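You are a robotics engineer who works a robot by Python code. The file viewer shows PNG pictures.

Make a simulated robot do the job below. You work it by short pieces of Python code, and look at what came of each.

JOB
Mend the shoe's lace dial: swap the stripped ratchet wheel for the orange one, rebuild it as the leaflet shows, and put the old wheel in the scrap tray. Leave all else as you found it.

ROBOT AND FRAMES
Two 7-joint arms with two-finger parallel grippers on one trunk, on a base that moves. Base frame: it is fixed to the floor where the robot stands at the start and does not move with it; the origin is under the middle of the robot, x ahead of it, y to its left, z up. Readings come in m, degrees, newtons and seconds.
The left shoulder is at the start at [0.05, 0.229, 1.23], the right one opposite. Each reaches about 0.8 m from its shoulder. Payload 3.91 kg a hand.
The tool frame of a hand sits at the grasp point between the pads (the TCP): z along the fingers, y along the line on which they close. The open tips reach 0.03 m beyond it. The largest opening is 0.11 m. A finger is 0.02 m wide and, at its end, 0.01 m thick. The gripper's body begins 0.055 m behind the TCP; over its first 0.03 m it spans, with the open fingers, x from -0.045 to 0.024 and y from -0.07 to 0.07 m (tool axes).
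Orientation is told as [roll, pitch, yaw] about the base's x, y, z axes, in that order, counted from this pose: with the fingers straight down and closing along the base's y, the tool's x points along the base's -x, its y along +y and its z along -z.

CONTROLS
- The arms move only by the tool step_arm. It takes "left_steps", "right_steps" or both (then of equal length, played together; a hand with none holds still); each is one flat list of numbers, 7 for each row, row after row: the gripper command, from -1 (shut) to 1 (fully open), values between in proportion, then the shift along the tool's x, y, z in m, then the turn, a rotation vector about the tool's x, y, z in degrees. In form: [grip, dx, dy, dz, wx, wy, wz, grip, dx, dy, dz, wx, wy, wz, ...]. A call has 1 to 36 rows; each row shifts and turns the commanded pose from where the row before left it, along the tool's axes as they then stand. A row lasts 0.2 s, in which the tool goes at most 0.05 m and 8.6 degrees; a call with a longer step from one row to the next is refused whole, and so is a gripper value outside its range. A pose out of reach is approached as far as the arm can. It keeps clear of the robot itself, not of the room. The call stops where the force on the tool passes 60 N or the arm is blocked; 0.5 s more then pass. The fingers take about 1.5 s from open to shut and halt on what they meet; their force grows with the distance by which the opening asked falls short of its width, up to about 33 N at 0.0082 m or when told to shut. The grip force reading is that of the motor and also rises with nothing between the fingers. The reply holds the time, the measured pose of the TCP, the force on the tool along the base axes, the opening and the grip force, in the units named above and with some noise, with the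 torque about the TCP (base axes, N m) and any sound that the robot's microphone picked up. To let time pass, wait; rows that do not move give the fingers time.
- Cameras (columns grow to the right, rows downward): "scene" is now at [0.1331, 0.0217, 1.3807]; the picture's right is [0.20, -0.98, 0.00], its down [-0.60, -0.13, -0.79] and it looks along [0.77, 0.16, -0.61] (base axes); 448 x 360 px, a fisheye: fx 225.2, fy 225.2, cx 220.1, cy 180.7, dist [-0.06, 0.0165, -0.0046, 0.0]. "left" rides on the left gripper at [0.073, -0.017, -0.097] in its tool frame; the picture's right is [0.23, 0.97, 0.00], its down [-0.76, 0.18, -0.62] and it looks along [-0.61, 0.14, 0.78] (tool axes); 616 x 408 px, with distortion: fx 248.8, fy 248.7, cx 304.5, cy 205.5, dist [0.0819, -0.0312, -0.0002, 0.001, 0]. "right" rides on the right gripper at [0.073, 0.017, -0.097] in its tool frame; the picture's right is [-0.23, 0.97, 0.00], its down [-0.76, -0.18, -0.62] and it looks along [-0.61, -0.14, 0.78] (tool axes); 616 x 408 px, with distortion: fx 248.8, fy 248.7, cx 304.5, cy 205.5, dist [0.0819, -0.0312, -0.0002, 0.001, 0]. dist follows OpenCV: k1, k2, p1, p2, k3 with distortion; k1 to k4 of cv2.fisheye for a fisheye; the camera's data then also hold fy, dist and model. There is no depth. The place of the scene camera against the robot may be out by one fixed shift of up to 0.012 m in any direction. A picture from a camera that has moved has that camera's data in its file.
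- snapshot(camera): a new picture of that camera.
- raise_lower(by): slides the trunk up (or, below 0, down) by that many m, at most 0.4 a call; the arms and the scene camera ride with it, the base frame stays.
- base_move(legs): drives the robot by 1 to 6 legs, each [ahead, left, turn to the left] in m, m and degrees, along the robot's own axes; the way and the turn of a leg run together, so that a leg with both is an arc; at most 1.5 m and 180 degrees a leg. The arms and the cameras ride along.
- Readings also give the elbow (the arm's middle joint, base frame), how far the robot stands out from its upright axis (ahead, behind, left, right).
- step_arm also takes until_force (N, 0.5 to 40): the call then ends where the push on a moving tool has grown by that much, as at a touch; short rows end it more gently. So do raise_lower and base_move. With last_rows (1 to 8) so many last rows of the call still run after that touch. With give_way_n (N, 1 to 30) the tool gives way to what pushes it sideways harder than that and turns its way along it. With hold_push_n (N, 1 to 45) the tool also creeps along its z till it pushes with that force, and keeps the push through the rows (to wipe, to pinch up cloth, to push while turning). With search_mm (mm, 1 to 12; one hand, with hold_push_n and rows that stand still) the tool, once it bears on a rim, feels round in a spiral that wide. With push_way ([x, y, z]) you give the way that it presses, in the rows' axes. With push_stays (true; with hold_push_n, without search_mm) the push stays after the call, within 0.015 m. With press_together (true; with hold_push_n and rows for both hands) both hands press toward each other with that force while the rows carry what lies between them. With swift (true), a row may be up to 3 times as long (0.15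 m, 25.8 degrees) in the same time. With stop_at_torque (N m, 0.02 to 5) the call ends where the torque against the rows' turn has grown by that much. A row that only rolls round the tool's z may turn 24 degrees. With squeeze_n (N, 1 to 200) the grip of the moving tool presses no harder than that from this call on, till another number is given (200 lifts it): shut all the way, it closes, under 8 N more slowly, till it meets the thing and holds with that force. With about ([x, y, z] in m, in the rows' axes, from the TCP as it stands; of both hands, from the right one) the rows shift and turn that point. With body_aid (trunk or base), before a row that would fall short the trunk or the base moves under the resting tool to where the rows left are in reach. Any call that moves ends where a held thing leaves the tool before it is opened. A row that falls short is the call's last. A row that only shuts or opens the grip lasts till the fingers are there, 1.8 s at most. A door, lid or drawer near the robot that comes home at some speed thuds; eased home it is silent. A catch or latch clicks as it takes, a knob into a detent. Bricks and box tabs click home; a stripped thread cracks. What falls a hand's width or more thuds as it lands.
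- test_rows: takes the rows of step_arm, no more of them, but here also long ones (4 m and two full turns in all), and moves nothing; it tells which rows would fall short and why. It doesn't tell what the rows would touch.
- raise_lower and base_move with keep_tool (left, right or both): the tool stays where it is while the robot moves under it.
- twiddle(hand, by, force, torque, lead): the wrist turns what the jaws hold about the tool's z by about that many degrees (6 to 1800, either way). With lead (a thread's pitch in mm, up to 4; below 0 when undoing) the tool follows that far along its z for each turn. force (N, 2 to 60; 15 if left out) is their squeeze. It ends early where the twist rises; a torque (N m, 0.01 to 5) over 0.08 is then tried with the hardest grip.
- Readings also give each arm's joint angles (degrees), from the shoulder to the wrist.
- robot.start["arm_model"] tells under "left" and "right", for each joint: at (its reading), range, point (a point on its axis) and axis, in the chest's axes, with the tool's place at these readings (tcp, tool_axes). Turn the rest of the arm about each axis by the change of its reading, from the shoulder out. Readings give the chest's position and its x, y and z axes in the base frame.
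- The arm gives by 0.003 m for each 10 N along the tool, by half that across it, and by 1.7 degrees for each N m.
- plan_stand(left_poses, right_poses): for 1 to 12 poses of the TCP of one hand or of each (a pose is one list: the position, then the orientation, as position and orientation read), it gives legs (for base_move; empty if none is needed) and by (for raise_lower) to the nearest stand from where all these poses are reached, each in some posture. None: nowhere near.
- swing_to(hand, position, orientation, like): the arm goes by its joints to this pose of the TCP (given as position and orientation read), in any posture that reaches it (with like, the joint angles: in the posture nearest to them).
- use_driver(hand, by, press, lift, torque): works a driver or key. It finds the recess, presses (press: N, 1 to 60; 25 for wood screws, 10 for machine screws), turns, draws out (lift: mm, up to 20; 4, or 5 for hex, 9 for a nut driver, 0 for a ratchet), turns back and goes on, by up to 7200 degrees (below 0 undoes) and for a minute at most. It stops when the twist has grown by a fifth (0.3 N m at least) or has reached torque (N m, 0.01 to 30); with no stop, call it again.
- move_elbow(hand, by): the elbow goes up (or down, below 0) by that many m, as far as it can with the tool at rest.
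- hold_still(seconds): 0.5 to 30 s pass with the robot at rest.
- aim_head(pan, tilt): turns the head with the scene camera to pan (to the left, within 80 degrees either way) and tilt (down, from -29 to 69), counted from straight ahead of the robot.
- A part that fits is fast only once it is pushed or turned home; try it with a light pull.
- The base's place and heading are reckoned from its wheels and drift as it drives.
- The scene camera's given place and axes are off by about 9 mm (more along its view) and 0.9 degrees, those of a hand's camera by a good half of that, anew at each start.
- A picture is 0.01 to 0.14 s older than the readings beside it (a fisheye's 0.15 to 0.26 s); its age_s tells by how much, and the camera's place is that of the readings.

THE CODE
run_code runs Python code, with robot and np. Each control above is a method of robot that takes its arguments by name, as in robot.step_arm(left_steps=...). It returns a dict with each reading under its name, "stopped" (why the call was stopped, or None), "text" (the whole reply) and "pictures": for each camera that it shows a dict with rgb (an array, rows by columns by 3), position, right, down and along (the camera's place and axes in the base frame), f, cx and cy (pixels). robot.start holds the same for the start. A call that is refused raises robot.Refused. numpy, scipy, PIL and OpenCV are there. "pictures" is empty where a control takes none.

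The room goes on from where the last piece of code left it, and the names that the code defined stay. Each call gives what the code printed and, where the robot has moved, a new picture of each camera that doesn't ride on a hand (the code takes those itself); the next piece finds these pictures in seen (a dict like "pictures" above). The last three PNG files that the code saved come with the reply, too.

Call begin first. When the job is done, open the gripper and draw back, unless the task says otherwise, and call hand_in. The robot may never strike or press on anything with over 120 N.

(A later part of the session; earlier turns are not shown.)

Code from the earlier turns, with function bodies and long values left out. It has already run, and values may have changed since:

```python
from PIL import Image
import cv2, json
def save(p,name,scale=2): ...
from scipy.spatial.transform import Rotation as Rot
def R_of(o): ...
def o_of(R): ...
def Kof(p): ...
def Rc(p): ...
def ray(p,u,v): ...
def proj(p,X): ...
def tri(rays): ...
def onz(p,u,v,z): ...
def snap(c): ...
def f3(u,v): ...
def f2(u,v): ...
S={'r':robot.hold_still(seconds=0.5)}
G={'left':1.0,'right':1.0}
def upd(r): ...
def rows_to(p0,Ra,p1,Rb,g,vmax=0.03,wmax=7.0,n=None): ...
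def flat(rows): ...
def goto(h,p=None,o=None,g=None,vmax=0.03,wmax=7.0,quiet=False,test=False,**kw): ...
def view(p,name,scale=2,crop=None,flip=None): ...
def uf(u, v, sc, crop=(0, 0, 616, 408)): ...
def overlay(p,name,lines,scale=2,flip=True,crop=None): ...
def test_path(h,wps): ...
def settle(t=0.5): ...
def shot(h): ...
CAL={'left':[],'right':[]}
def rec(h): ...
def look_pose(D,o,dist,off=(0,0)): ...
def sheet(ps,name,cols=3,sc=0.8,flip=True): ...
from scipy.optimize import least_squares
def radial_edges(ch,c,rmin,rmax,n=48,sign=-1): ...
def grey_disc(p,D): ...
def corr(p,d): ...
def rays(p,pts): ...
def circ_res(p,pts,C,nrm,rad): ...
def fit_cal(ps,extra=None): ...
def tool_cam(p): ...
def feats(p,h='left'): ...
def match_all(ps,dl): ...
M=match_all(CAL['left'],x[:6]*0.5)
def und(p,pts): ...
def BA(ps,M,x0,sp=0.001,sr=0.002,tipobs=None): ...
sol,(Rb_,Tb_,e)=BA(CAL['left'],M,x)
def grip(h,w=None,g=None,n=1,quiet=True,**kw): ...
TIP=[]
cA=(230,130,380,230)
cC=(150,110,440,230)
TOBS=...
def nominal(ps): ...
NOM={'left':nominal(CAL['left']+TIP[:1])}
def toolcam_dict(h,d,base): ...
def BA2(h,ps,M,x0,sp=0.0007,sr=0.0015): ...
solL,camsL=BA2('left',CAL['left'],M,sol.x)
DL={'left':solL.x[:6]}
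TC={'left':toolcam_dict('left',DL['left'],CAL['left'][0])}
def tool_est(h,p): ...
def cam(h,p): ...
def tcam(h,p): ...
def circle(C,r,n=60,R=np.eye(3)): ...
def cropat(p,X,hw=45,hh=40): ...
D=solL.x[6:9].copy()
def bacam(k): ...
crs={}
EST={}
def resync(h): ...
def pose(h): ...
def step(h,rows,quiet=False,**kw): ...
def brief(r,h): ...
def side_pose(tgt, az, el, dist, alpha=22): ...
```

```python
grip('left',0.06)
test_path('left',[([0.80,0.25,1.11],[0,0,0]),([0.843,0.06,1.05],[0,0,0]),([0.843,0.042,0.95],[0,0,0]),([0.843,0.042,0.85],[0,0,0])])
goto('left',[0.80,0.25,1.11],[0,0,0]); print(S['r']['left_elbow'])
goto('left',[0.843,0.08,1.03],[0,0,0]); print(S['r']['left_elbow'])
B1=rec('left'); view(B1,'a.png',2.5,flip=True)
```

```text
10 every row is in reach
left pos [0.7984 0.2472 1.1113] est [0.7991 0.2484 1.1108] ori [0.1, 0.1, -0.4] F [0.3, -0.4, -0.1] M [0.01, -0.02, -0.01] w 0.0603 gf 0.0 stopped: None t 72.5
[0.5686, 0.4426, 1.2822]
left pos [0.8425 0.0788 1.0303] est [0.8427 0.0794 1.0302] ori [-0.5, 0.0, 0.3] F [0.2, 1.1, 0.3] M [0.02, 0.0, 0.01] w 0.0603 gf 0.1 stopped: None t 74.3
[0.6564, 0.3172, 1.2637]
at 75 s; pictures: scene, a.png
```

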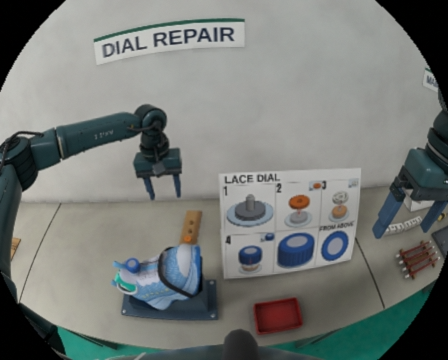

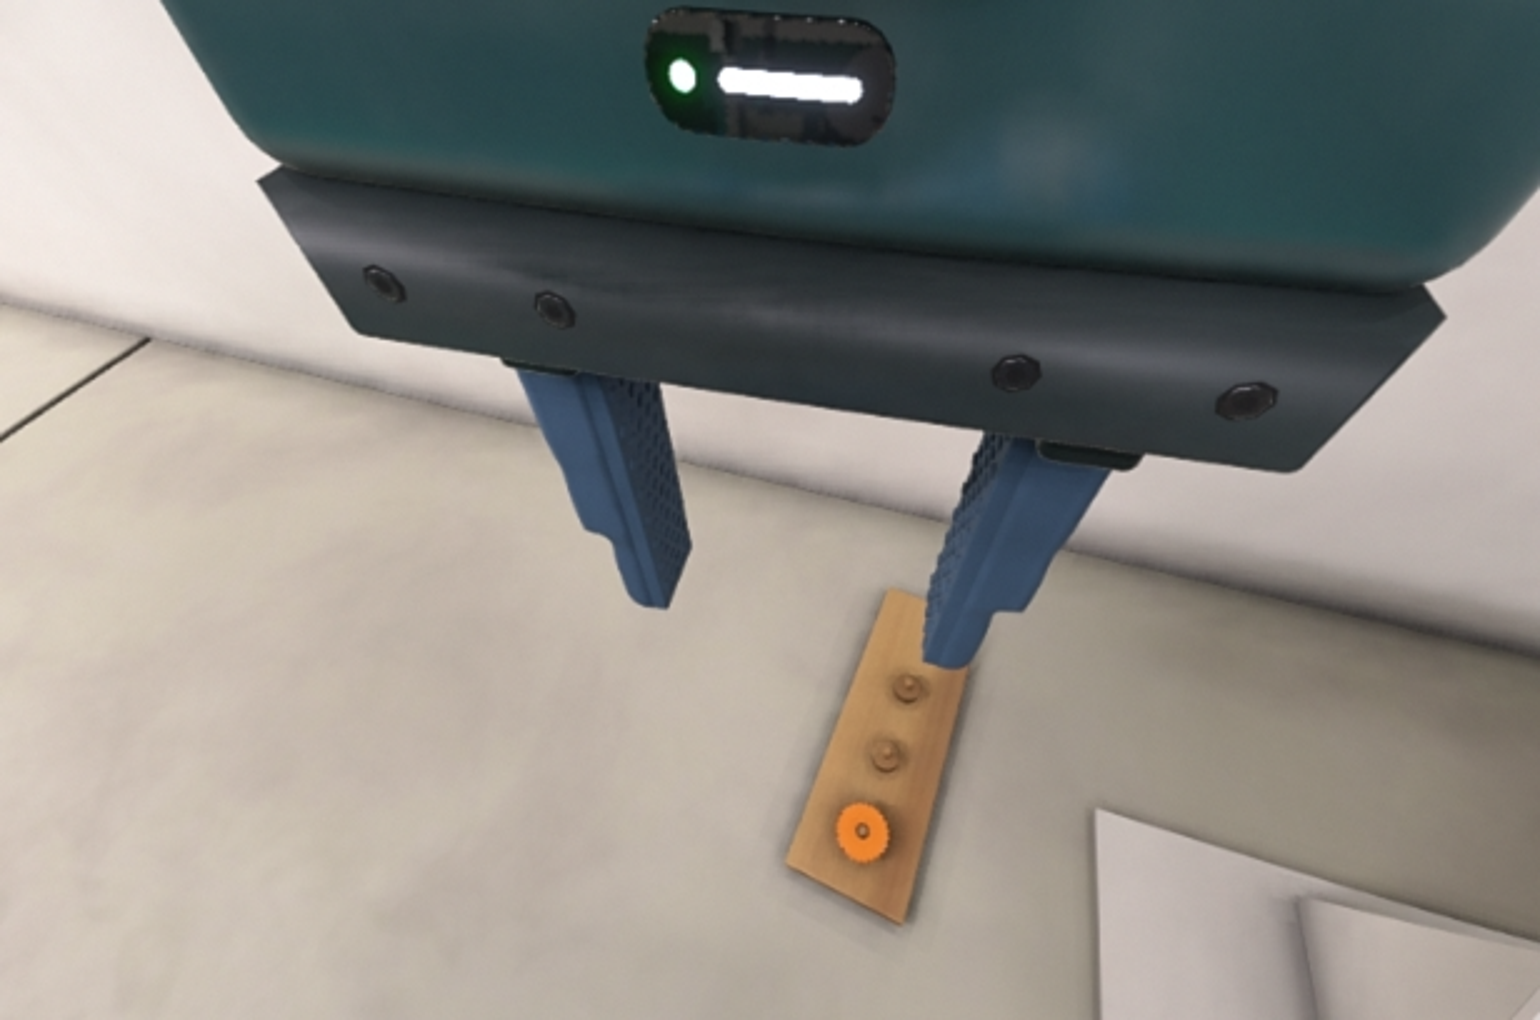

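```python
goto('left',[0.843,0.06,0.95],[0,0,-17],vmax=0.02); print(S['r']['left_elbow'])
B2=rec('left'); view(B2,'a.png',2.5,flip=True)
q=cam('left',B2); print(onz(cam('left',B1),*uf(862,832,2.5),0.818))
```

```text
left pos [0.8433 0.0596 0.9501] est [0.8431 0.0598 0.95  ] ori [0.1, -0.2, -17.3] F [1.0, -0.7, 0.1] M [-0.01, -0.01, 0.02] w 0.0603 gf 0.0 stopped: None t 76.2
[0.6662, 0.2861, 1.2231]
[0.8363 0.0427 0.818 ]
at 77 s; pictures: scene, a.png
```

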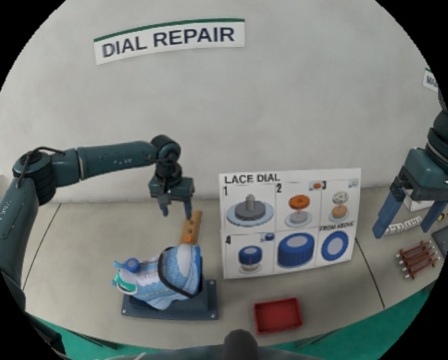

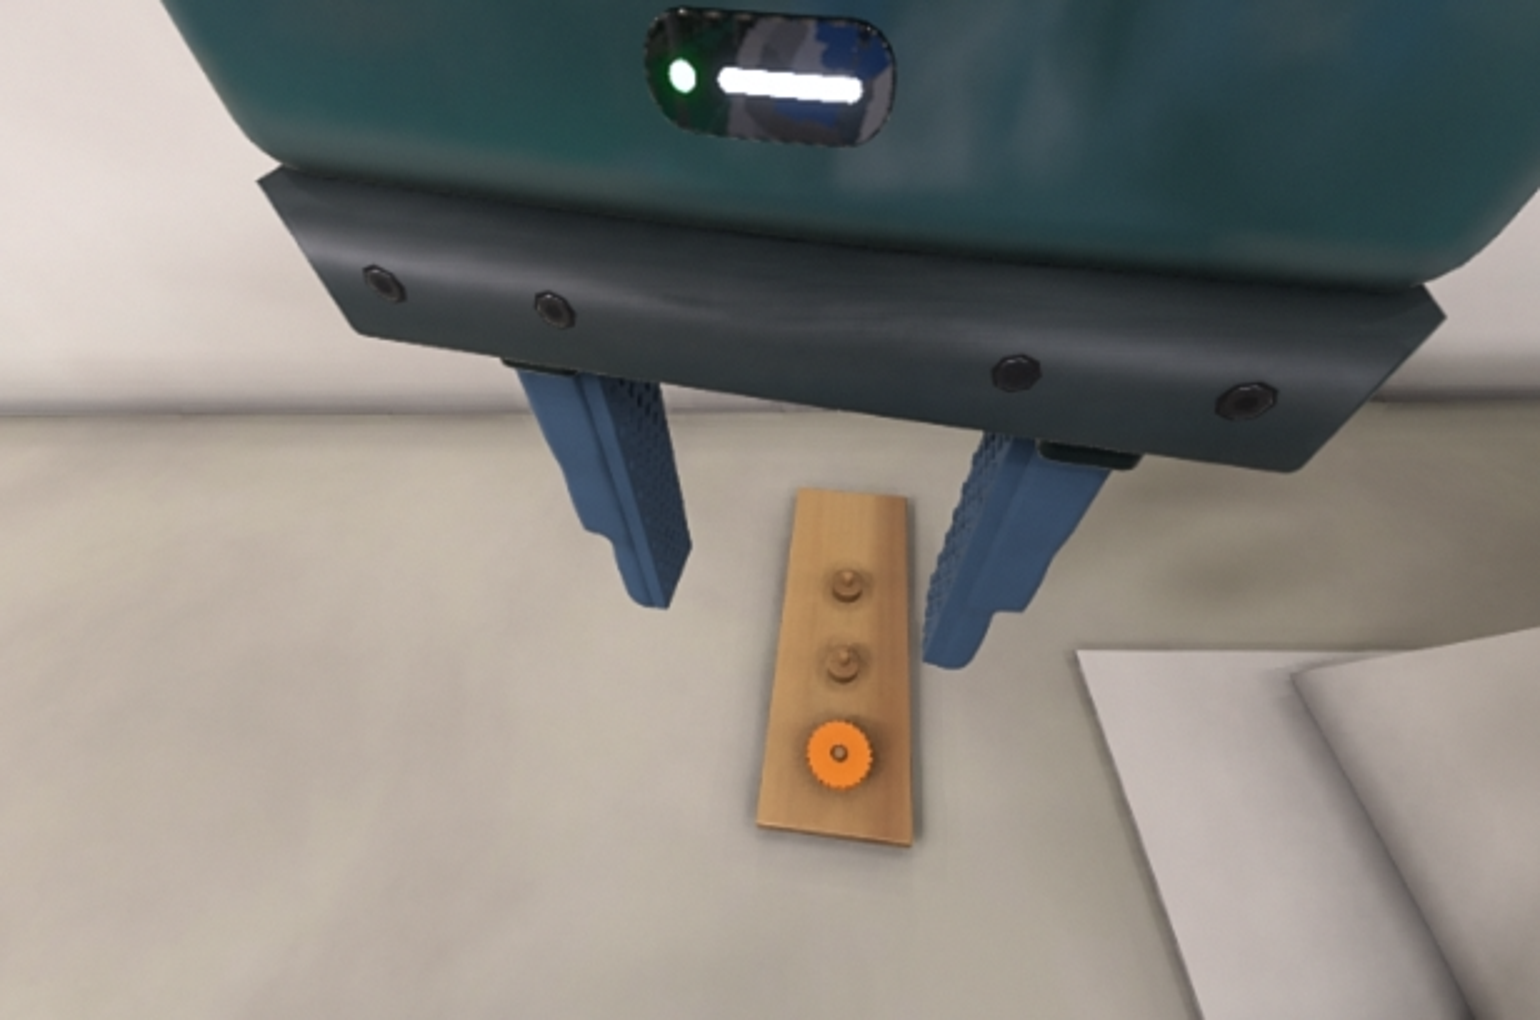

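```python
goto('left',[0.845,0.045,0.88],[0,0,-17],vmax=0.015); print(S['r']['left_elbow'])
B3=rec('left'); cr=(230,90,380,230); view(B3,'a.png',8,crop=cr,flip=True)
goto('left',[0.845,0.055,0.88],[0,0,-60],vmax=0.015); print(S['r']['left_elbow'])
B4=rec('left'); view(B4,'b.png',8,crop=cr,flip=True)
def orange_edges(p,X0):
    img=np.asarray(p['rgb']).astype(float)
    m=((img[...,0]>190)&(img[...,0]-img[...,2]>150)).astype(np.uint8)
    n,lab,st,cen=cv2.connectedComponentsWithStats(m)
    c=proj(p,X0)[0]
    best=min([i for i in range(1,n) if st[i,4]>60],key=lambda i:np.linalg.norm(cen[i]-c))
    return cen[best],st[best]
rs=[]
for b in (B1,B2,B3,B4):
    q=cam('left',b); c,st=orange_edges(q,[0.8363,0.0427,0.818]); print(c,st); rs.append(ray(q,*c))
print(tri(rs))
```

```text
left pos [0.8452 0.0467 0.8839] est [0.8452 0.0467 0.8839] ori [0.1, -0.1, -17.1] F [1.0, -0.6, -0.2] M [-0.01, 0.01, -0.04] w 0.0603 gf 0.0 stopped: None t 78.0
[0.6692, 0.2613, 1.1834]
left pos [0.8445 0.0515 0.8781] est [0.8445 0.0515 0.8781] ori [0.0, -0.1, -47.1] F [0.4, 0.2, -0.3] M [-0.01, -0.01, 0.02] w 0.0603 gf 0.0 stopped: None t 79.9
    ['left hand out of reach, approached as far as the arm can: row 6 (row 6: joint 7 at its end (1 is at the shoulder); short by 0.001 m and 6.0 degrees)']
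[0.6652, 0.2653, 1.1834]
[270.6034  74.522 ] [261  64  20  22 295]
[279.8069 105.3977] [268  93  24  26 435]
[292.8348 132.4643] [278 117  31  32 672]
[281.1165 142.7216] [266 128  31  31 661]
(array([0.8367, 0.0436, 0.8181]), [0.0008776646270410051, 0.00021463826007902701, 0.0007516491314987219, 0.00038295744449544437])
at 80 s; pictures: scene, a.png, b.png
```

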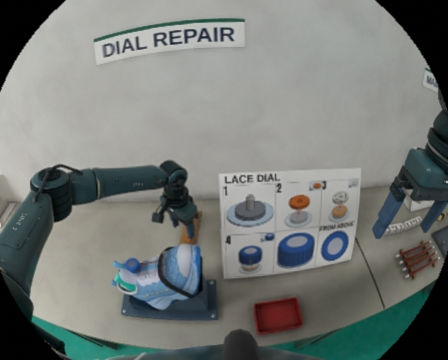

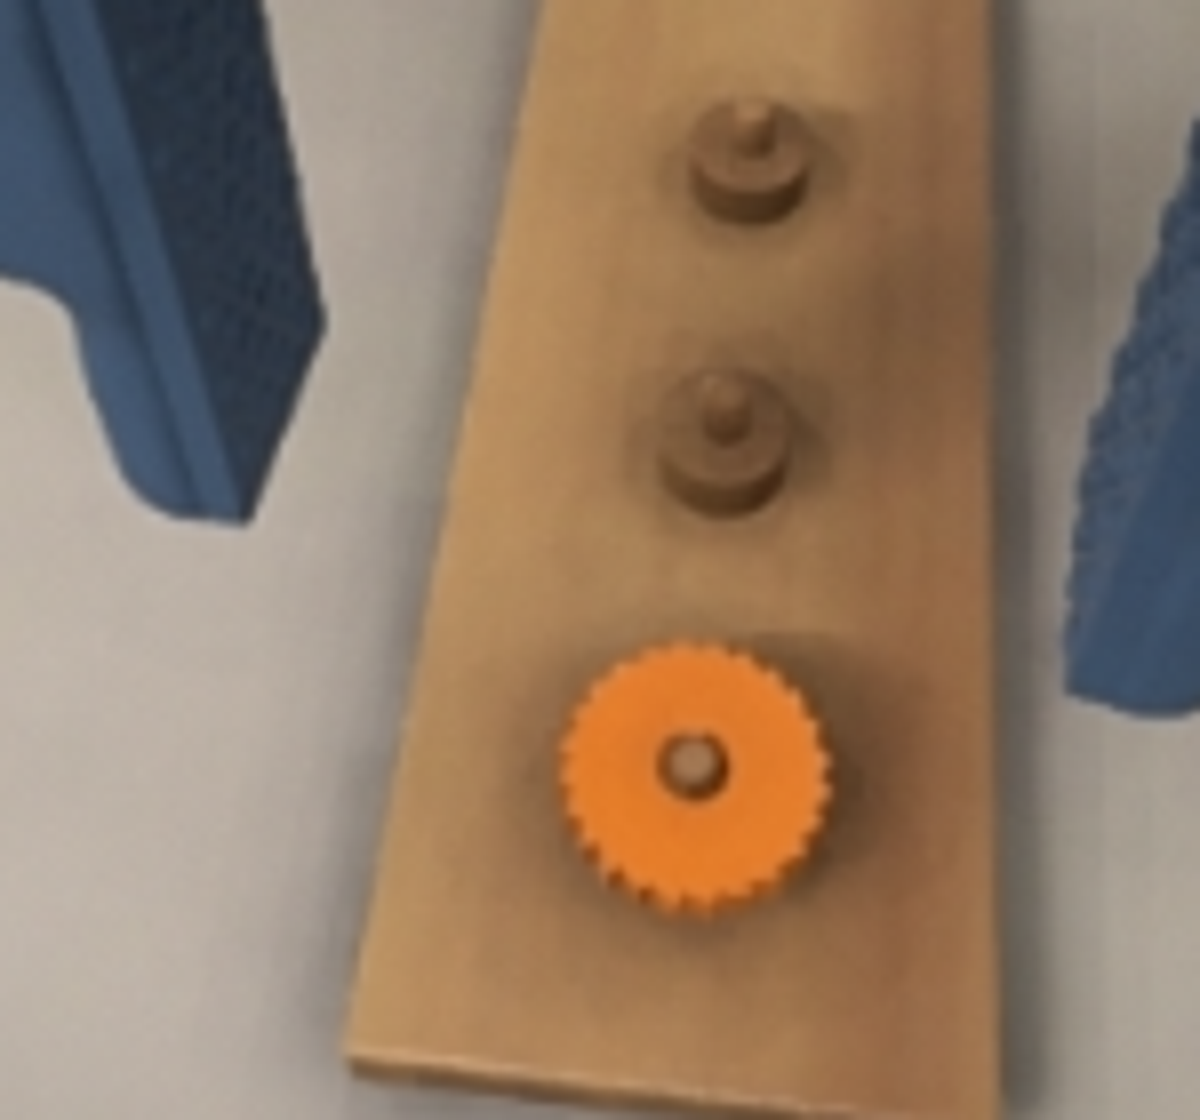

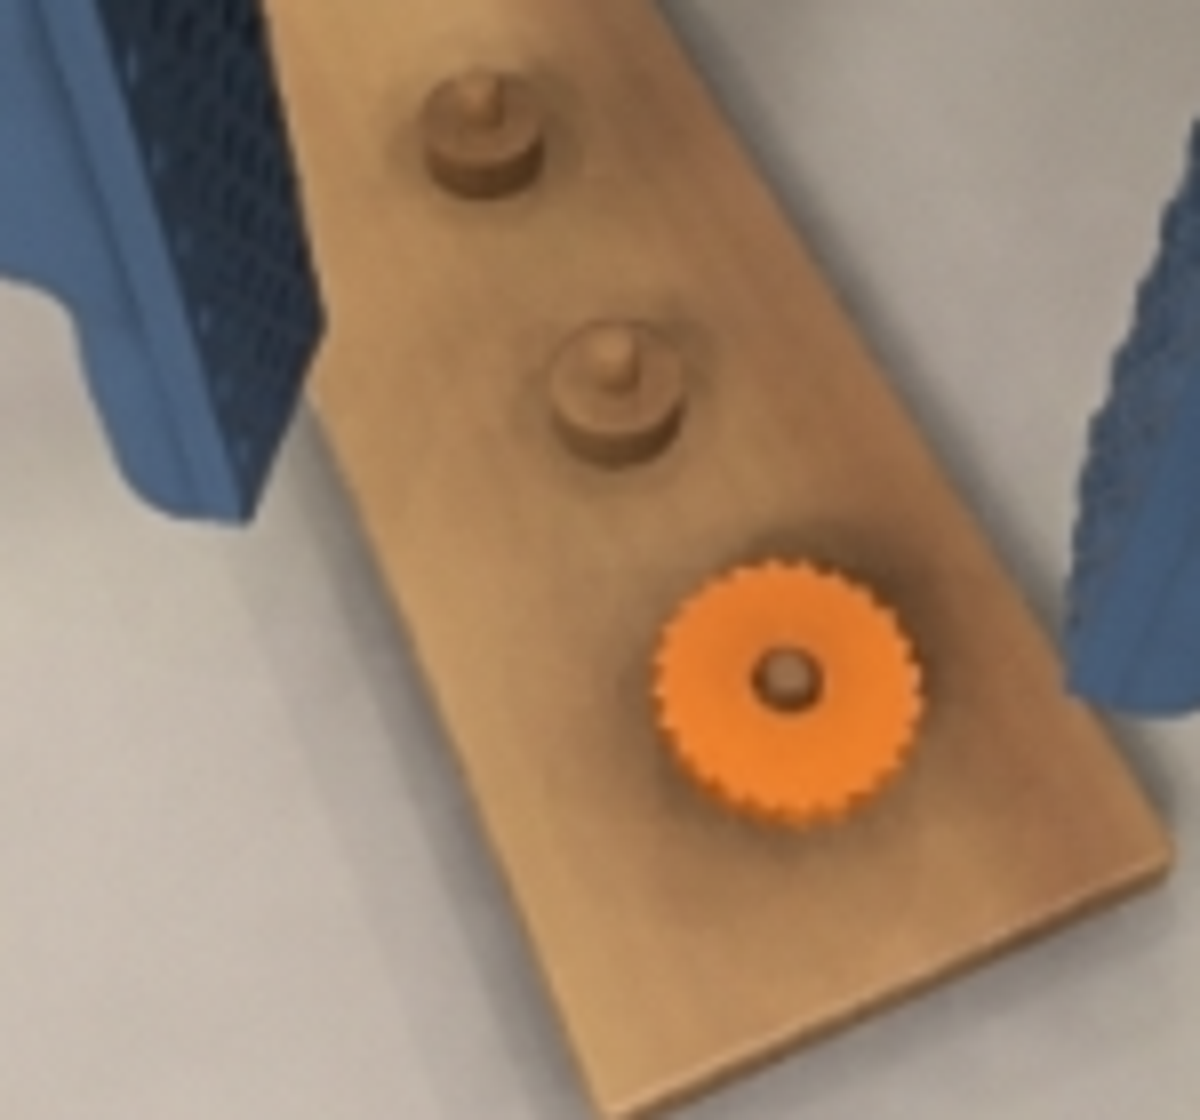

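```python
for b in (B1,B2,B3,B4):
    print(b['tcp'], np.array(b['position'])-b['R']@NOM['left'][0])
q3,q4=cam('left',B3),cam('left',B4)
print('hole',tri([ray(q3,*uf(693,766,8,cr)),ray(q4,*uf(788,679,8,cr)),ray(cam('left',B2),*uf(839,753,2.5)),ray(cam('left',B1),*uf(862,831,2.5))]))
print('peg2 ped top',tri([ray(q3,*uf(724,428,8,cr)),ray(q4,*uf(618,378,8,cr)),ray(cam('left',B1),*uf(886,753,2.5))]))
print('corner',tri([ray(q3,*uf(345,1050,8,cr)),ray(q4,*uf(612,1118,8,cr)),ray(cam('left',B2),*uf(757,824,2.5)),ray(cam('left',B1),*uf(786,862,2.5))]))
print('corner',tri([ray(q4,*uf(1172,848,8,cr)),ray(cam('left',B2),*uf(913,845,2.5)),ray(cam('left',B1),*uf(903,922,2.5))]))
print('leaflet foot',tri([ray(cam('left',B2),*uf(1076,650,2.5)),ray(cam('left',B1),*uf(1095,808,2.5))]))
goto('left',[0.843,0.06,0.95],[0,0,-17],vmax=0.02)
goto('left',[0.83,0.12,1.08],[0,0,0])
goto('left',[0.70,0.2,1.11],[0,0,45])
YAW=86.6
goto('left',[D[0],D[1],1.09],[0,0,YAW])
```

```text
[0.8427 0.0793 1.0303] [0.8424 0.0796 1.0307]
[0.8429 0.0596 0.9502] [0.8439 0.0601 0.949 ]
[0.8451 0.0467 0.8844] [0.8452 0.0457 0.8821]
[0.8444 0.0514 0.8779] [0.8455 0.0517 0.8775]
hole (array([0.8364, 0.0438, 0.8211]), [0.0006490884819163991, 0.00046581190724409653, 0.0002593377401827345, 0.0008710328732435093])
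peg2 ped top (array([0.8739, 0.0363, 0.8155]), [0.0006695469536203535, 0.0002317480114321855, 0.0007506909866758424])
corner (array([0.8181, 0.0747, 0.8122]), [0.0006387966625756613, 0.0005177438938906261, 0.000507541385396207, 0.0007849420856368025])
corner (array([0.8094, 0.0199, 0.8045]), [0.0008254669374344876, 0.0006983024950487666, 0.0002369869006227855])
leaflet foot (array([ 0.8771, -0.0662,  0.8028]), [0.00028969159584661897, 0.00028969159584664206])
left pos [0.8434 0.0604 0.9498] est [0.8432 0.0602 0.9499] ori [0.0, 0.2, -16.7] F [0.2, 0.5, 0.2] M [0.03, 0.02, 0.01] w 0.0603 gf 0.1 stopped: None t 81.8
left pos [0.8292 0.1199 1.0819] est [0.8296 0.12   1.0809] ori [-0.4, 0.0, 0.1] F [0.2, -0.2, 0.4] M [-0.02, -0.01, -0.01] w 0.0603 gf 0.2 stopped: None t 83.1
left pos [0.6993 0.1999 1.1098] est [0.6997 0.2    1.1099] ori [-0.2, -0.1, 45.1] F [0.0, -0.2, 0.5] M [-0.03, 0.0, 0.01] w 0.0603 gf 0.0 stopped: None t 85.0
left pos [0.6339 0.1424 1.09  ] est [0.6343 0.1427 1.09  ] ori [0.0, 0.0, 86.7] F [0.0, -0.8, -0.3] M [0.01, -0.02, 0.0] w 0.0603 gf 0.0 stopped: None t 86.7
at 87 s; pictures: scene
```

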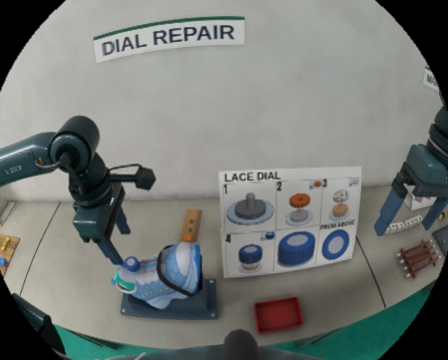

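```python
import inspect
def step(h,rows,quiet=False,**kw):
    r=upd(robot.step_arm(**{h+'_steps':flat(rows)},**kw))
    e=EST[h]; p,R=e['p'].copy(),e['R'].copy(); dist=0;ang=0
    for row in rows:
        p=p+R@np.array(row[1:4]); R=R@Rot.from_rotvec(np.radians(row[4:7])).as_matrix(); dist+=np.linalg.norm(row[1:4]); ang+=np.linalg.norm(row[4:7])
    pm,Rm=np.array(r[h+'_position']),R_of(r[h+'_orientation'])
    if r['stopped'] or np.linalg.norm(pm-p)>0.007 or any(k in kw for k in('hold_push_n','give_way_n')) or 'short by' in r['text']:
        e['p']=pm; e['vp']=0.001**2
        if np.degrees(np.linalg.norm(Rot.from_matrix(Rm@R.T).as_rotvec()))>0.8: e['R']=Rm; e['vr']=0.2**2
        else: e['R']=R
    elif dist>0 or ang>0:
        vp=e['vp']+(0.00015**2+(0.002*dist)**2); k=vp/(vp+0.001**2); e['p']=p+k*(pm-p); e['vp']=(1-k)*vp
        vr=e['vr']+0.03**2+(0.002*ang)**2; k=vr/(vr+0.2**2); e['R']=Rot.from_rotvec(k*Rot.from_matrix(Rm@R.T).as_rotvec()).as_matrix()@R; e['vr']=(1-k)*vr
    if not quiet: brief(r,h)
    return r
def fit_circle_tool(p,pts,z=None,rad=None,x0=(0,0,0.04,0.01)):
    q=TC['left']; n=np.array([0,0,1.])
    def f(x):
        zz=x[2] if z is None else z; rr=x[3] if rad is None else rad
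        return circ_res(q,pts,np.array([x[0],x[1],zz]),n,rr)
    s=least_squares(f,np.array(x0,float),loss='soft_l1',f_scale=0.3,x_scale=0.001)
    xx=s.x.copy()
    if z is not None: xx[2]=z
    if rad is not None: xx[3]=rad
    return xx,np.std(s.fun)
def meas_cap(ztop):
    p=rec('left'); zt=pose('left')[0][2]-ztop
    pts=grey_disc(tcam('left',p),[0,0,zt])
    a,sa=fit_circle_tool(p,pts,z=zt); b,sb=fit_circle_tool(p,pts,rad=0.00903)
    print('by height',a*1000,sa,' by size',b*1000,sb)
    return p,a,b
grip('left',0.046)
goto('left',[D[0],D[1],1.047],[0,0,YAW],vmax=0.01)
p,a,b=meas_cap(D[2])
overlay(tcam('left',p),'a.png',[(circle([0,0,a[2]],0.009),(255,0,0))],scale=7,crop=(220,90,390,230))
```

```text
left pos [0.6346 0.1432 1.0459] est [0.6345 0.1429 1.0468] ori [0.0, 0.0, 86.7] F [1.0, 0.1, 0.4] M [-0.04, 0.02, 0.02] w 0.0464 gf 0.2 stopped: None t 88.7
by height [-0.8215 -0.1753 39.4794  9.0264] 0.08353888676992227  by size [-0.8526 -0.1704 39.537   9.03  ] 0.08353888753539952
at 89 s; pictures: scene, a.png
```

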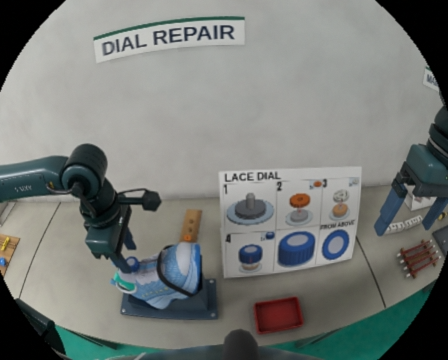

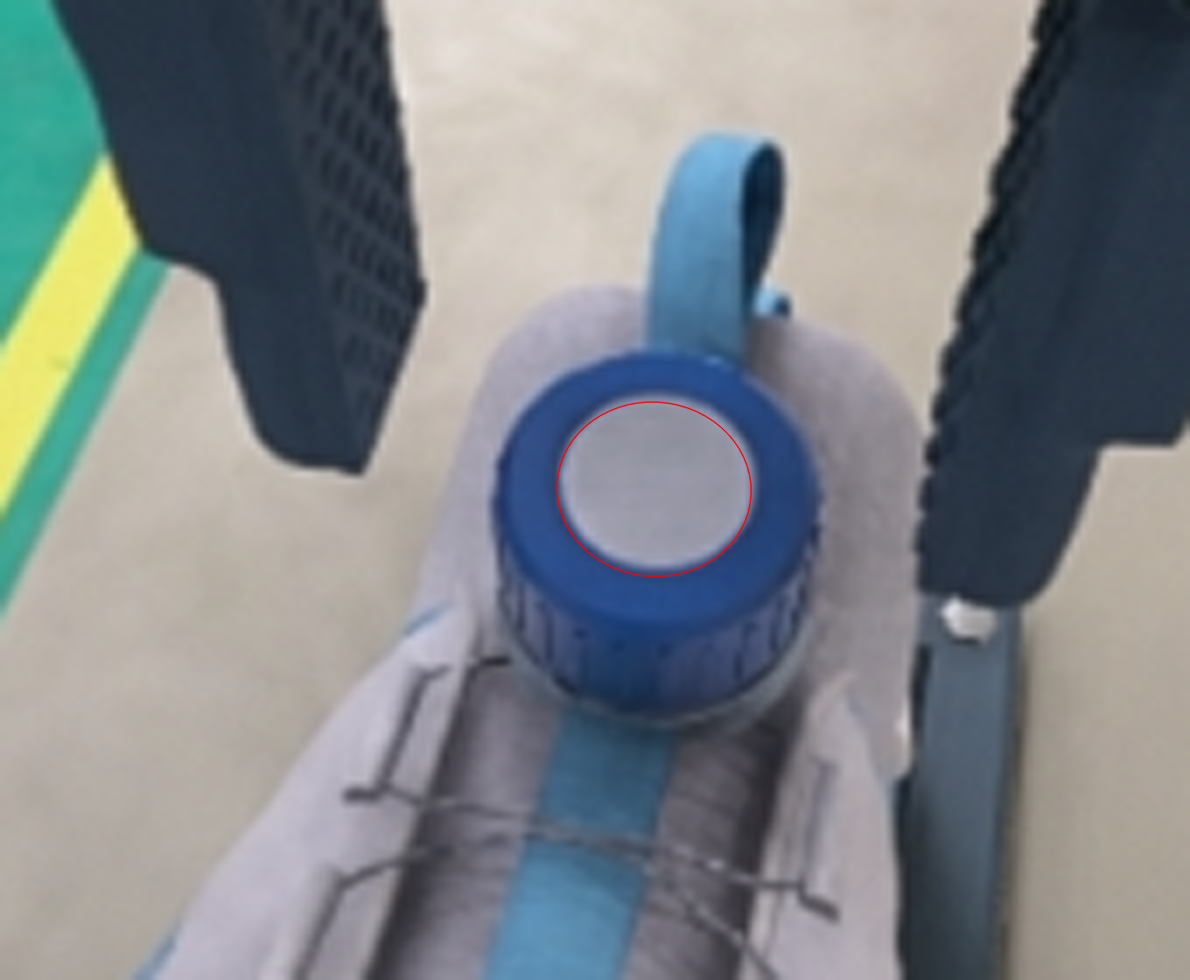

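```python
def rel(h,d,n=1,quiet=False,**kw):
    d=np.array(d,float)/n
    return step(h,[[G[h],*d,0,0,0]]*n,quiet=quiet,**kw)
rel('left',[b[0],b[1],0])
rel('left',[0,0,0.0235],n=8,until_force=3)
p,a,b=meas_cap(D[2]); CAPHOME=p
overlay(tcam('left',p),'a.png',[(circle([0,0,a[2]],0.009),(255,0,0))],scale=7,crop=(220,90,390,230))
```

```text
left pos [0.6345 0.1445 1.0467] est [0.6347 0.1439 1.0467] ori [0.0, 0.1, 86.7] F [-0.4, -0.7, 0.6] M [0.01, 0.01, -0.02] w 0.0464 gf 0.0 stopped: None t 89.6
left pos [0.6351 0.1437 1.0237] est [0.6348 0.1439 1.0233] ori [0.0, 0.1, 86.7] F [0.1, -0.2, -0.1] M [0.0, -0.02, 0.0] w 0.0464 gf 0.1 stopped: None t 91.6
by height [ 0.9133  1.6515 16.0489  9.0305] 0.07882845030546344  by size [ 0.9177  1.6507 16.042   9.03  ] 0.07882844895254823
at 92 s; pictures: scene, a.png
```

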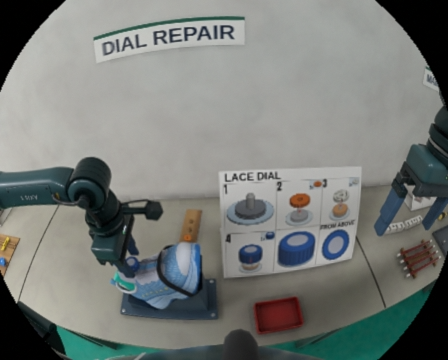

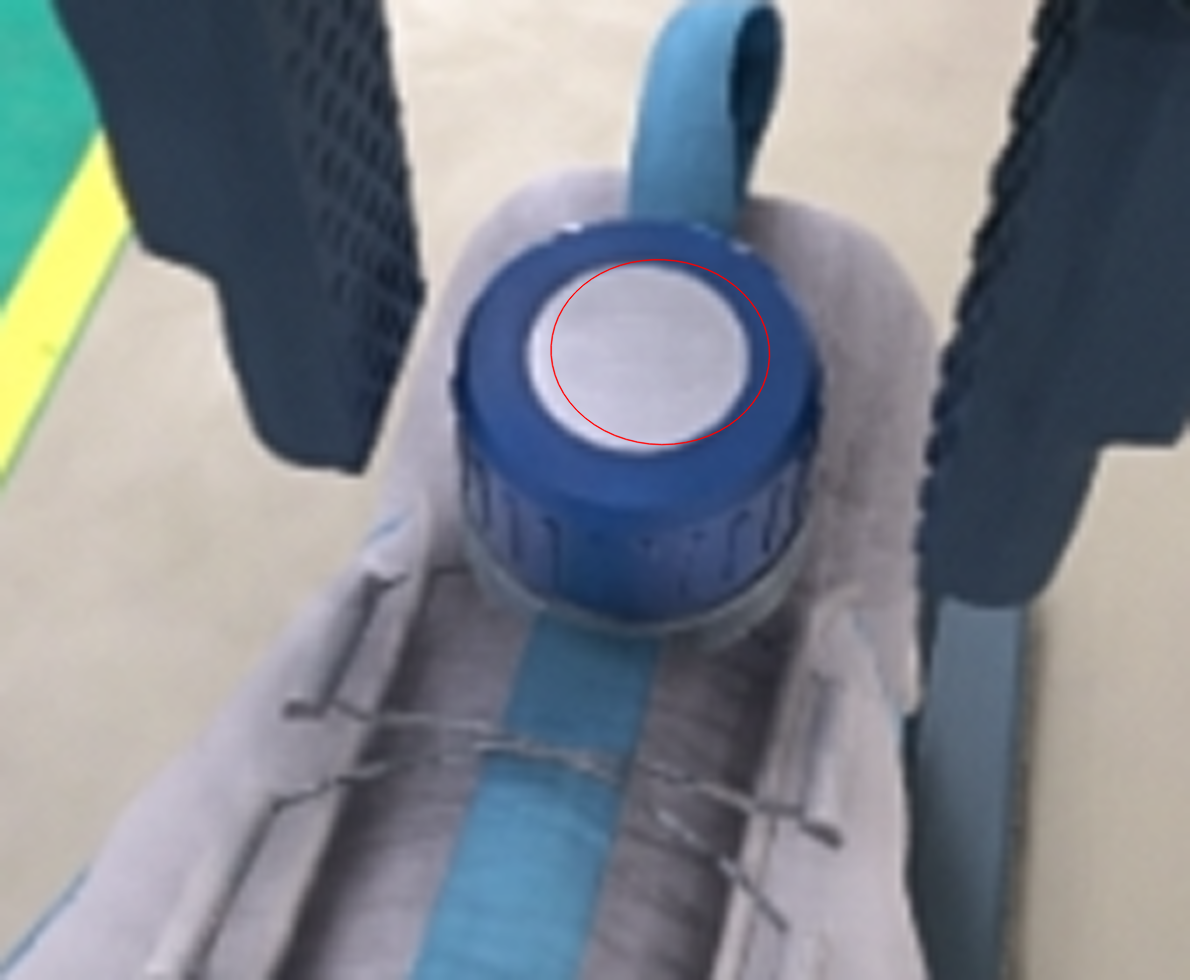

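```python
def mcap():
    r=S['r']; p=shot('left'); p['tcp']=np.array(r['left_position']); p['R']=R_of(r['left_orientation'])
    pts=grey_disc(tcam('left',p),[0,0,0.016]); b,_=fit_circle_tool(p,pts,rad=0.00903)
    print('cap in tool',b[:3]*1000,'| by tcp',(p['tcp']+p['R']@b[:3])*1000,'| by cam',(np.array(p['position'])-p['R']@NOM['left'][0]+p['R']@b[:3])*1000, r['chest position'])
    return b[:3]
b=mcap()
rel('left',[0,0,0],n=2,quiet=True); b=mcap()
rel('left',[0,0,0],n=2,quiet=True); b=mcap()
for i in range(4):
    print('cmd',b[:2]*1000); rel('left',[b[0],b[1],0],n=1,quiet=True); settle(); b=mcap()
```

```text
cap in tool [ 0.9174  1.656  16.0454] | by tcp [ 633.3923  142.7515 1007.5562] | by cam [ 633.7701  142.6613 1006.3921] [0.2694, -0.0005, 1.2304]
cap in tool [ 1.0232  1.6108 15.9259] | by tcp [ 633.4313  142.6435 1007.7759] | by cam [ 633.8092  142.5532 1006.6118] [0.2694, -0.0005, 1.2304]
cap in tool [ 1.0291  1.639  15.967 ] | by tcp [ 633.4029  142.7391 1007.7348] | by cam [ 633.7807  142.5488 1006.5706] [0.2694, -0.0005, 1.2304]
cmd [1.0291 1.639 ]
cap in tool [ 0.011  -0.3946 16.2074] | by tcp [ 634.6917  143.4381 1006.6926] | by cam [ 634.0695  142.8479 1007.3285] [0.2694, -0.0005, 1.2304]
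cmd [ 0.011  -0.3946]
cap in tool [ 0.04   -0.3796 16.193 ] | by tcp [ 634.6751  143.41   1006.7071] | by cam [ 634.0529  142.8197 1007.343 ] [0.2694, -0.0005, 1.2304]
cmd [ 0.04   -0.3796]
cap in tool [ 0.1474 -0.3733 16.0831] | by tcp [ 634.6626  143.3033 1006.8172] | by cam [ 634.0405  142.7131 1007.453 ] [0.2694, -0.0005, 1.2304]
cmd [ 0.1474 -0.3733]
cap in tool [-0.1029  0.6565 16.2423] | by tcp [ 634.9489  143.8122 1008.3576] | by cam [ 634.4268  142.122  1005.7934] [0.2694, -0.0005, 1.2304]
at 97 s; pictures: scene
```

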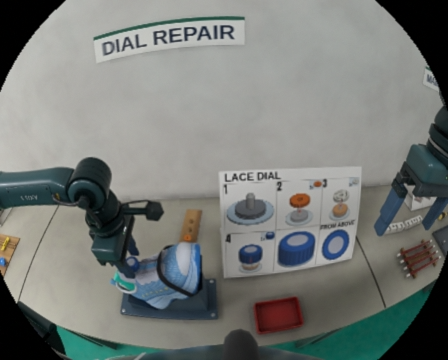

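```python
rel('left',[0,0.0005,0],quiet=True); settle(); b=mcap()
r=grip('left',g=-1,n=2,quiet=False,squeeze_n=30)
r=settle(1.0); brief(r,'left'); b=mcap()
p=rec('left'); CAPGRIP=p; view(p,'a.png',7,crop=(220,90,390,230),flip=True)
```

```text
cap in tool [ 0.0042 -0.4216 16.215 ] | by tcp [ 634.519   143.2433 1006.7851] | by cam [ 634.2969  143.153  1005.7209] [0.2694, -0.0005, 1.2304]
left pos [0.6346 0.1433 1.023 ] est [0.6342 0.1431 1.0233] ori [-0.1, 0.1, 86.7] F [2.6, -0.6, -0.2] M [0.02, 0.01, -0.02] w 0.03 gf 32.4 stopped: None t 98.7
left pos [0.6346 0.1433 1.023 ] est [0.6342 0.1431 1.0233] ori [-0.1, 0.1, 86.7] F [1.7, 1.1, -0.6] M [0.02, -0.02, -0.03] w 0.03 gf 32.9 stopped: None t 99.7
cap in tool [ 0.0983  0.0292 16.0989] | by tcp [ 634.5916  143.1739 1006.9012] | by cam [ 634.3399  143.0738 1005.807 ] [0.2696, -0.0005, 1.2304]
at 100 s; pictures: scene, a.png
```

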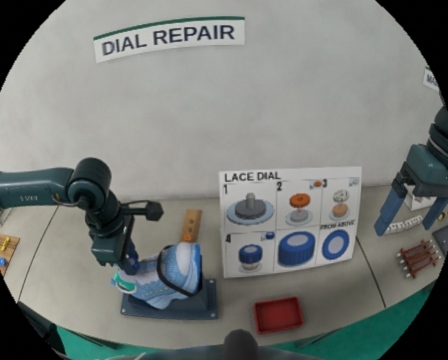

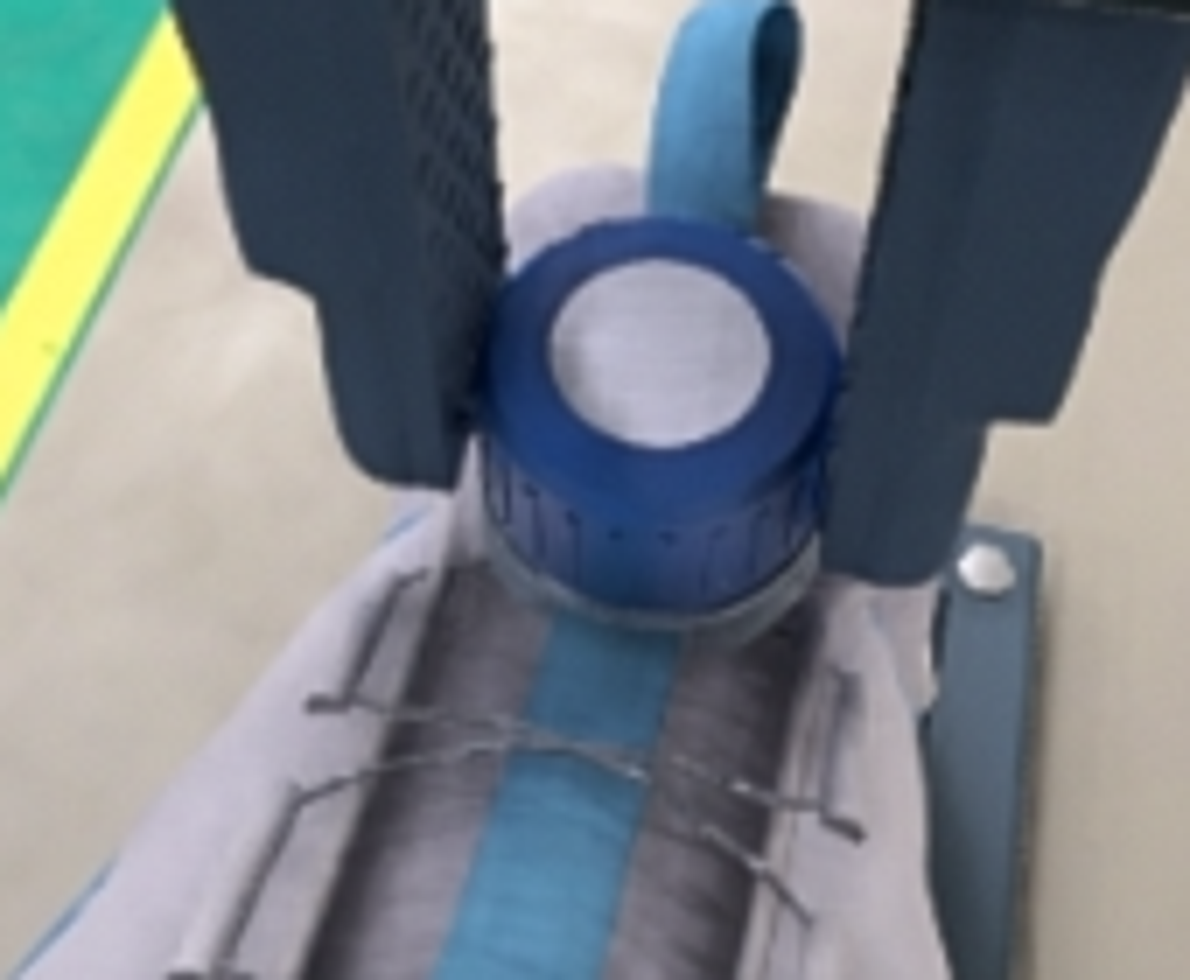

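```python
for i in range(8):
    r=rel('left',[0,0,-0.0015],quiet=False)
    F=np.array(r['left_contact_force'])
    if r['stopped'] or abs(F[2])>30: break
    if i>1 and abs(F[2])<2: break
b=mcap()
p=rec('left'); view(p,'a.png',7,crop=(220,90,390,230),flip=True)
```

```text
left pos [0.6346 0.1433 1.023 ] est [0.6343 0.1431 1.0246] ori [-0.1, 0.1, 86.7] F [3.7, -1.2, -2.0] M [0.01, -0.05, -0.01] w 0.03 gf 32.8 stopped: None t 100.4
left pos [0.6338 0.1437 1.0262] est [0.6342 0.1432 1.0261] ori [0.0, 0.1, 86.7] F [-0.1, -0.4, 0.1] M [0.03, 0.02, -0.04] w 0.03 gf 32.8 stopped: None t 101.2
    ['heard: pop']
left pos [0.6337 0.142  1.0269] est [0.6341 0.143  1.0275] ori [0.0, 0.1, 86.7] F [-0.6, 0.0, -0.1] M [-0.05, -0.03, 0.02] w 0.03 gf 33.7 stopped: None t 101.6
cap in tool [ 0.0776  0.0288 16.1183] | by tcp [ 633.6652  141.8961 1010.7818] | by cam [ 633.843   142.8059 1011.0177] [0.2694, -0.0005, 1.2304]
at 102 s; pictures: scene, a.png
```

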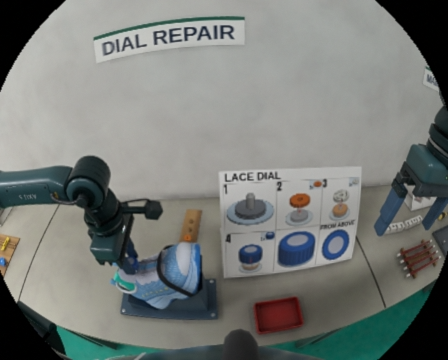

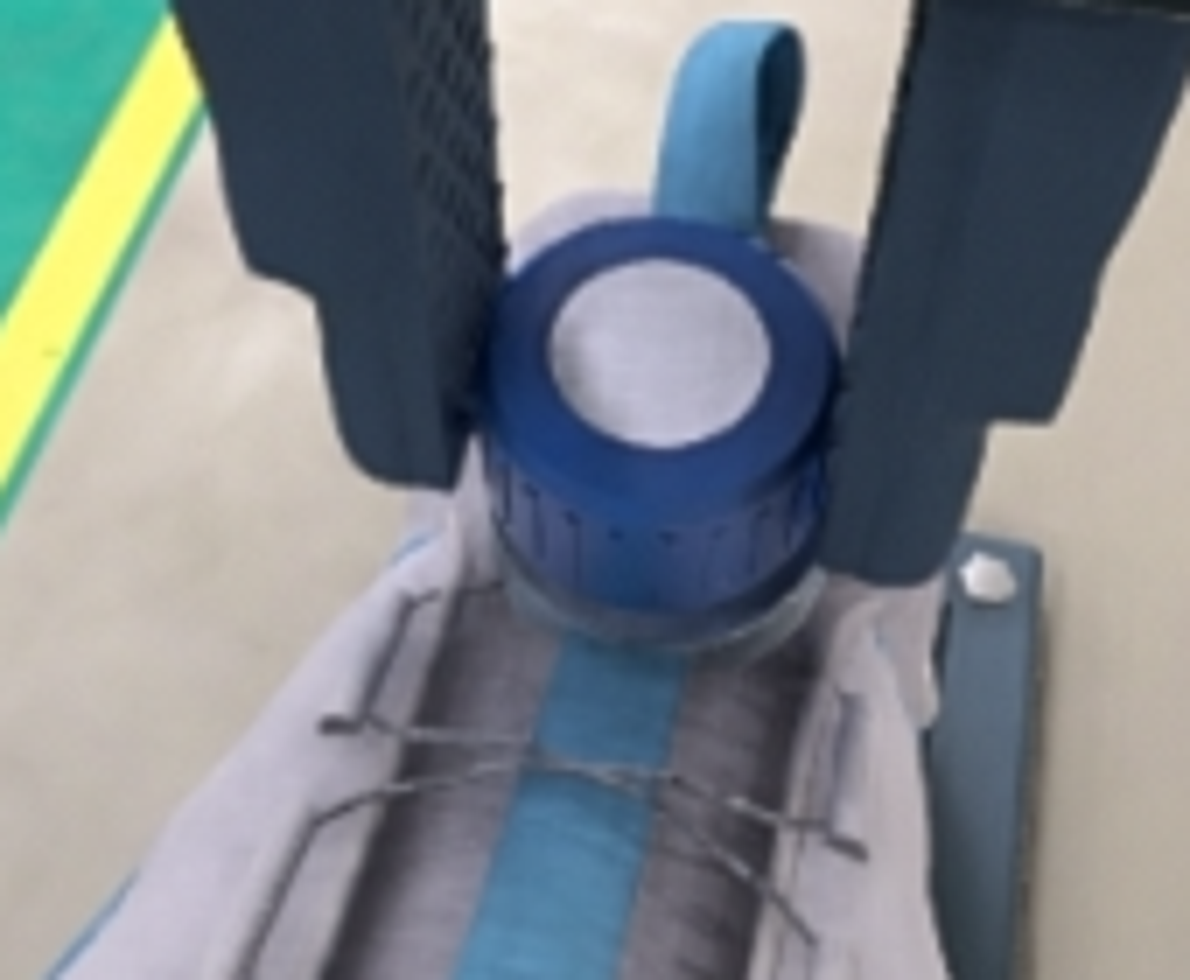

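```python
LIFT=[p]
for dz in [0.005,0.005,0.005,0.006,0.015]:
    r=rel('left',[0,0,-dz],n=3,until_force=5)
    LIFT.append(rec('left'))
    if r['stopped']: break
def csheet(ps,name,crop,sc,cols=3):
    ims=[cv2.resize(np.ascontiguousarray(np.asarray(p['rgb']).astype(np.uint8)[crop[1]:crop[3],crop[0]:crop[2]][::-1,::-1]),None,fx=sc,fy=sc,interpolation=cv2.INTER_CUBIC) for p in ps]
    while len(ims)%cols: ims.append(np.zeros_like(ims[0]))
    Image.fromarray(np.vstack([np.hstack(ims[i:i+cols]) for i in range(0,len(ims),cols)])).save(name)
csheet(LIFT,'a.png',(250,100,345,210),5)
```

```text
left pos [0.6338 0.1429 1.0335] est [0.6341 0.143  1.0326] ori [0.0, 0.1, 86.7] F [-0.1, 0.2, 0.7] M [-0.02, -0.03, 0.0] w 0.03 gf 33.2 stopped: None t 103.2
left pos [0.635  0.1423 1.0375] est [0.6342 0.1429 1.0376] ori [0.0, 0.1, 86.7] F [0.4, -0.4, 0.5] M [0.01, -0.02, -0.03] w 0.03 gf 33.4 stopped: None t 104.6
left pos [0.6341 0.1417 1.0431] est [0.6342 0.1428 1.0427] ori [-0.1, 0.1, 86.7] F [0.2, 0.3, -0.7] M [0.01, -0.04, 0.01] w 0.03 gf 33.4 stopped: None t 106.1
left pos [0.6341 0.1425 1.0493] est [0.6342 0.1427 1.0488] ori [0.0, 0.0, 86.7] F [0.1, -0.5, 0.2] M [0.01, 0.0, 0.03] w 0.03 gf 33.2 stopped: None t 107.5
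left pos [0.634  0.1426 1.0621] est [0.6342 0.1427 1.0635] ori [0.0, 0.1, 86.7] F [0.4, -0.1, 0.0] M [-0.01, -0.01, -0.03] w 0.03 gf 32.8 stopped: None t 109.0
at 110 s; pictures: scene, a.png
```

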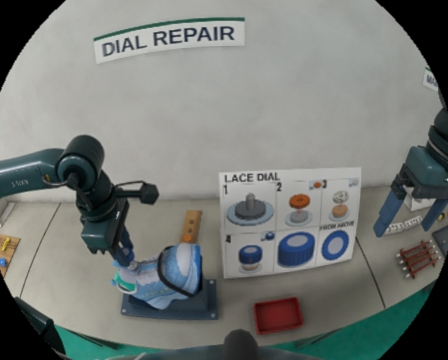

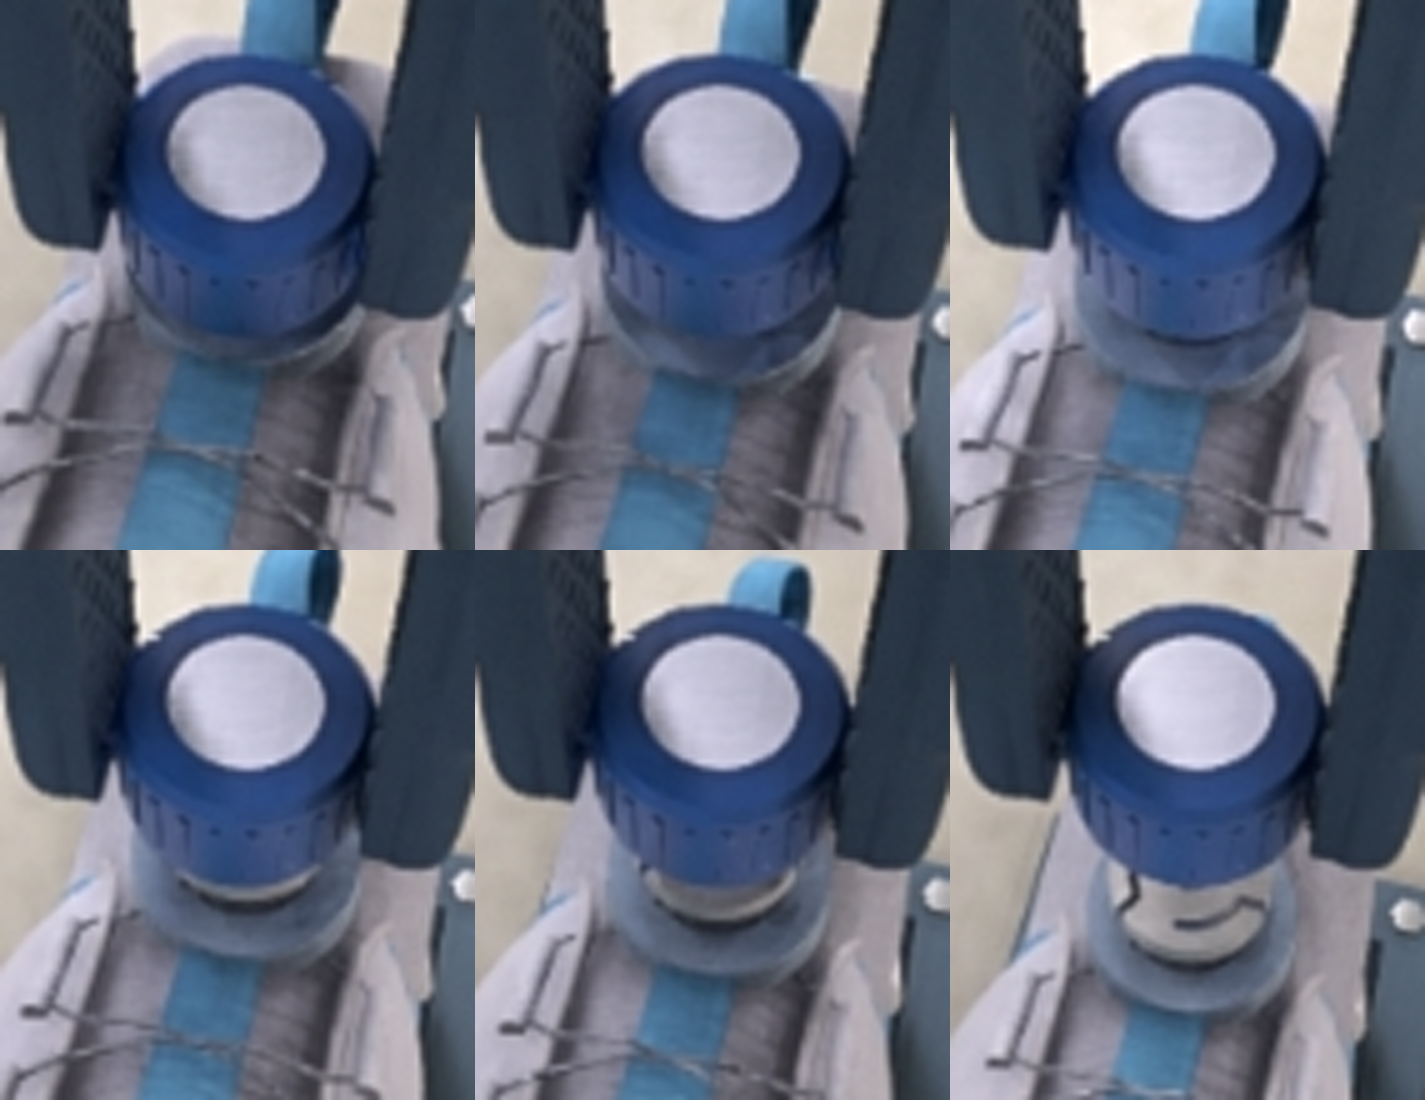

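```python
goto('left',[D[0],D[1],1.10],[0,0,YAW],vmax=0.015)
test_path('left',[([0.68,0.42,1.10],[0,0,YAW]),([0.68,0.42,0.83],[0,0,YAW])])
goto('left',[0.68,0.42,1.10],[0,0,YAW],vmax=0.02)
goto('left',[0.68,0.42,0.92],[0,0,YAW],vmax=0.02); print(S['r']['left_elbow'])
p=rec('left'); view(p,'a.png',2,flip=True)
```

```text
left pos [0.6351 0.1424 1.1028] est [0.6346 0.1428 1.1004] ori [0.0, 0.1, 86.7] F [1.1, 0.4, 0.5] M [-0.02, 0.01, -0.01] w 0.03 gf 33.2 stopped: None t 110.6
6 every row is in reach
left pos [0.6789 0.42   1.1017] est [0.6796 0.42   1.1006] ori [-0.1, -0.3, 86.6] F [0.6, 0.3, 0.2] M [-0.03, -0.01, 0.0] w 0.03 gf 33.3 stopped: None t 114.1
left pos [0.6785 0.4204 0.9186] est [0.6795 0.4201 0.9195] ori [-0.1, -0.5, 86.6] F [0.6, -0.1, -0.6] M [0.03, 0.0, -0.01] w 0.03 gf 33.7 stopped: None t 116.6
[0.4211, 0.5181, 1.2265]
at 117 s; pictures: scene, a.png
```

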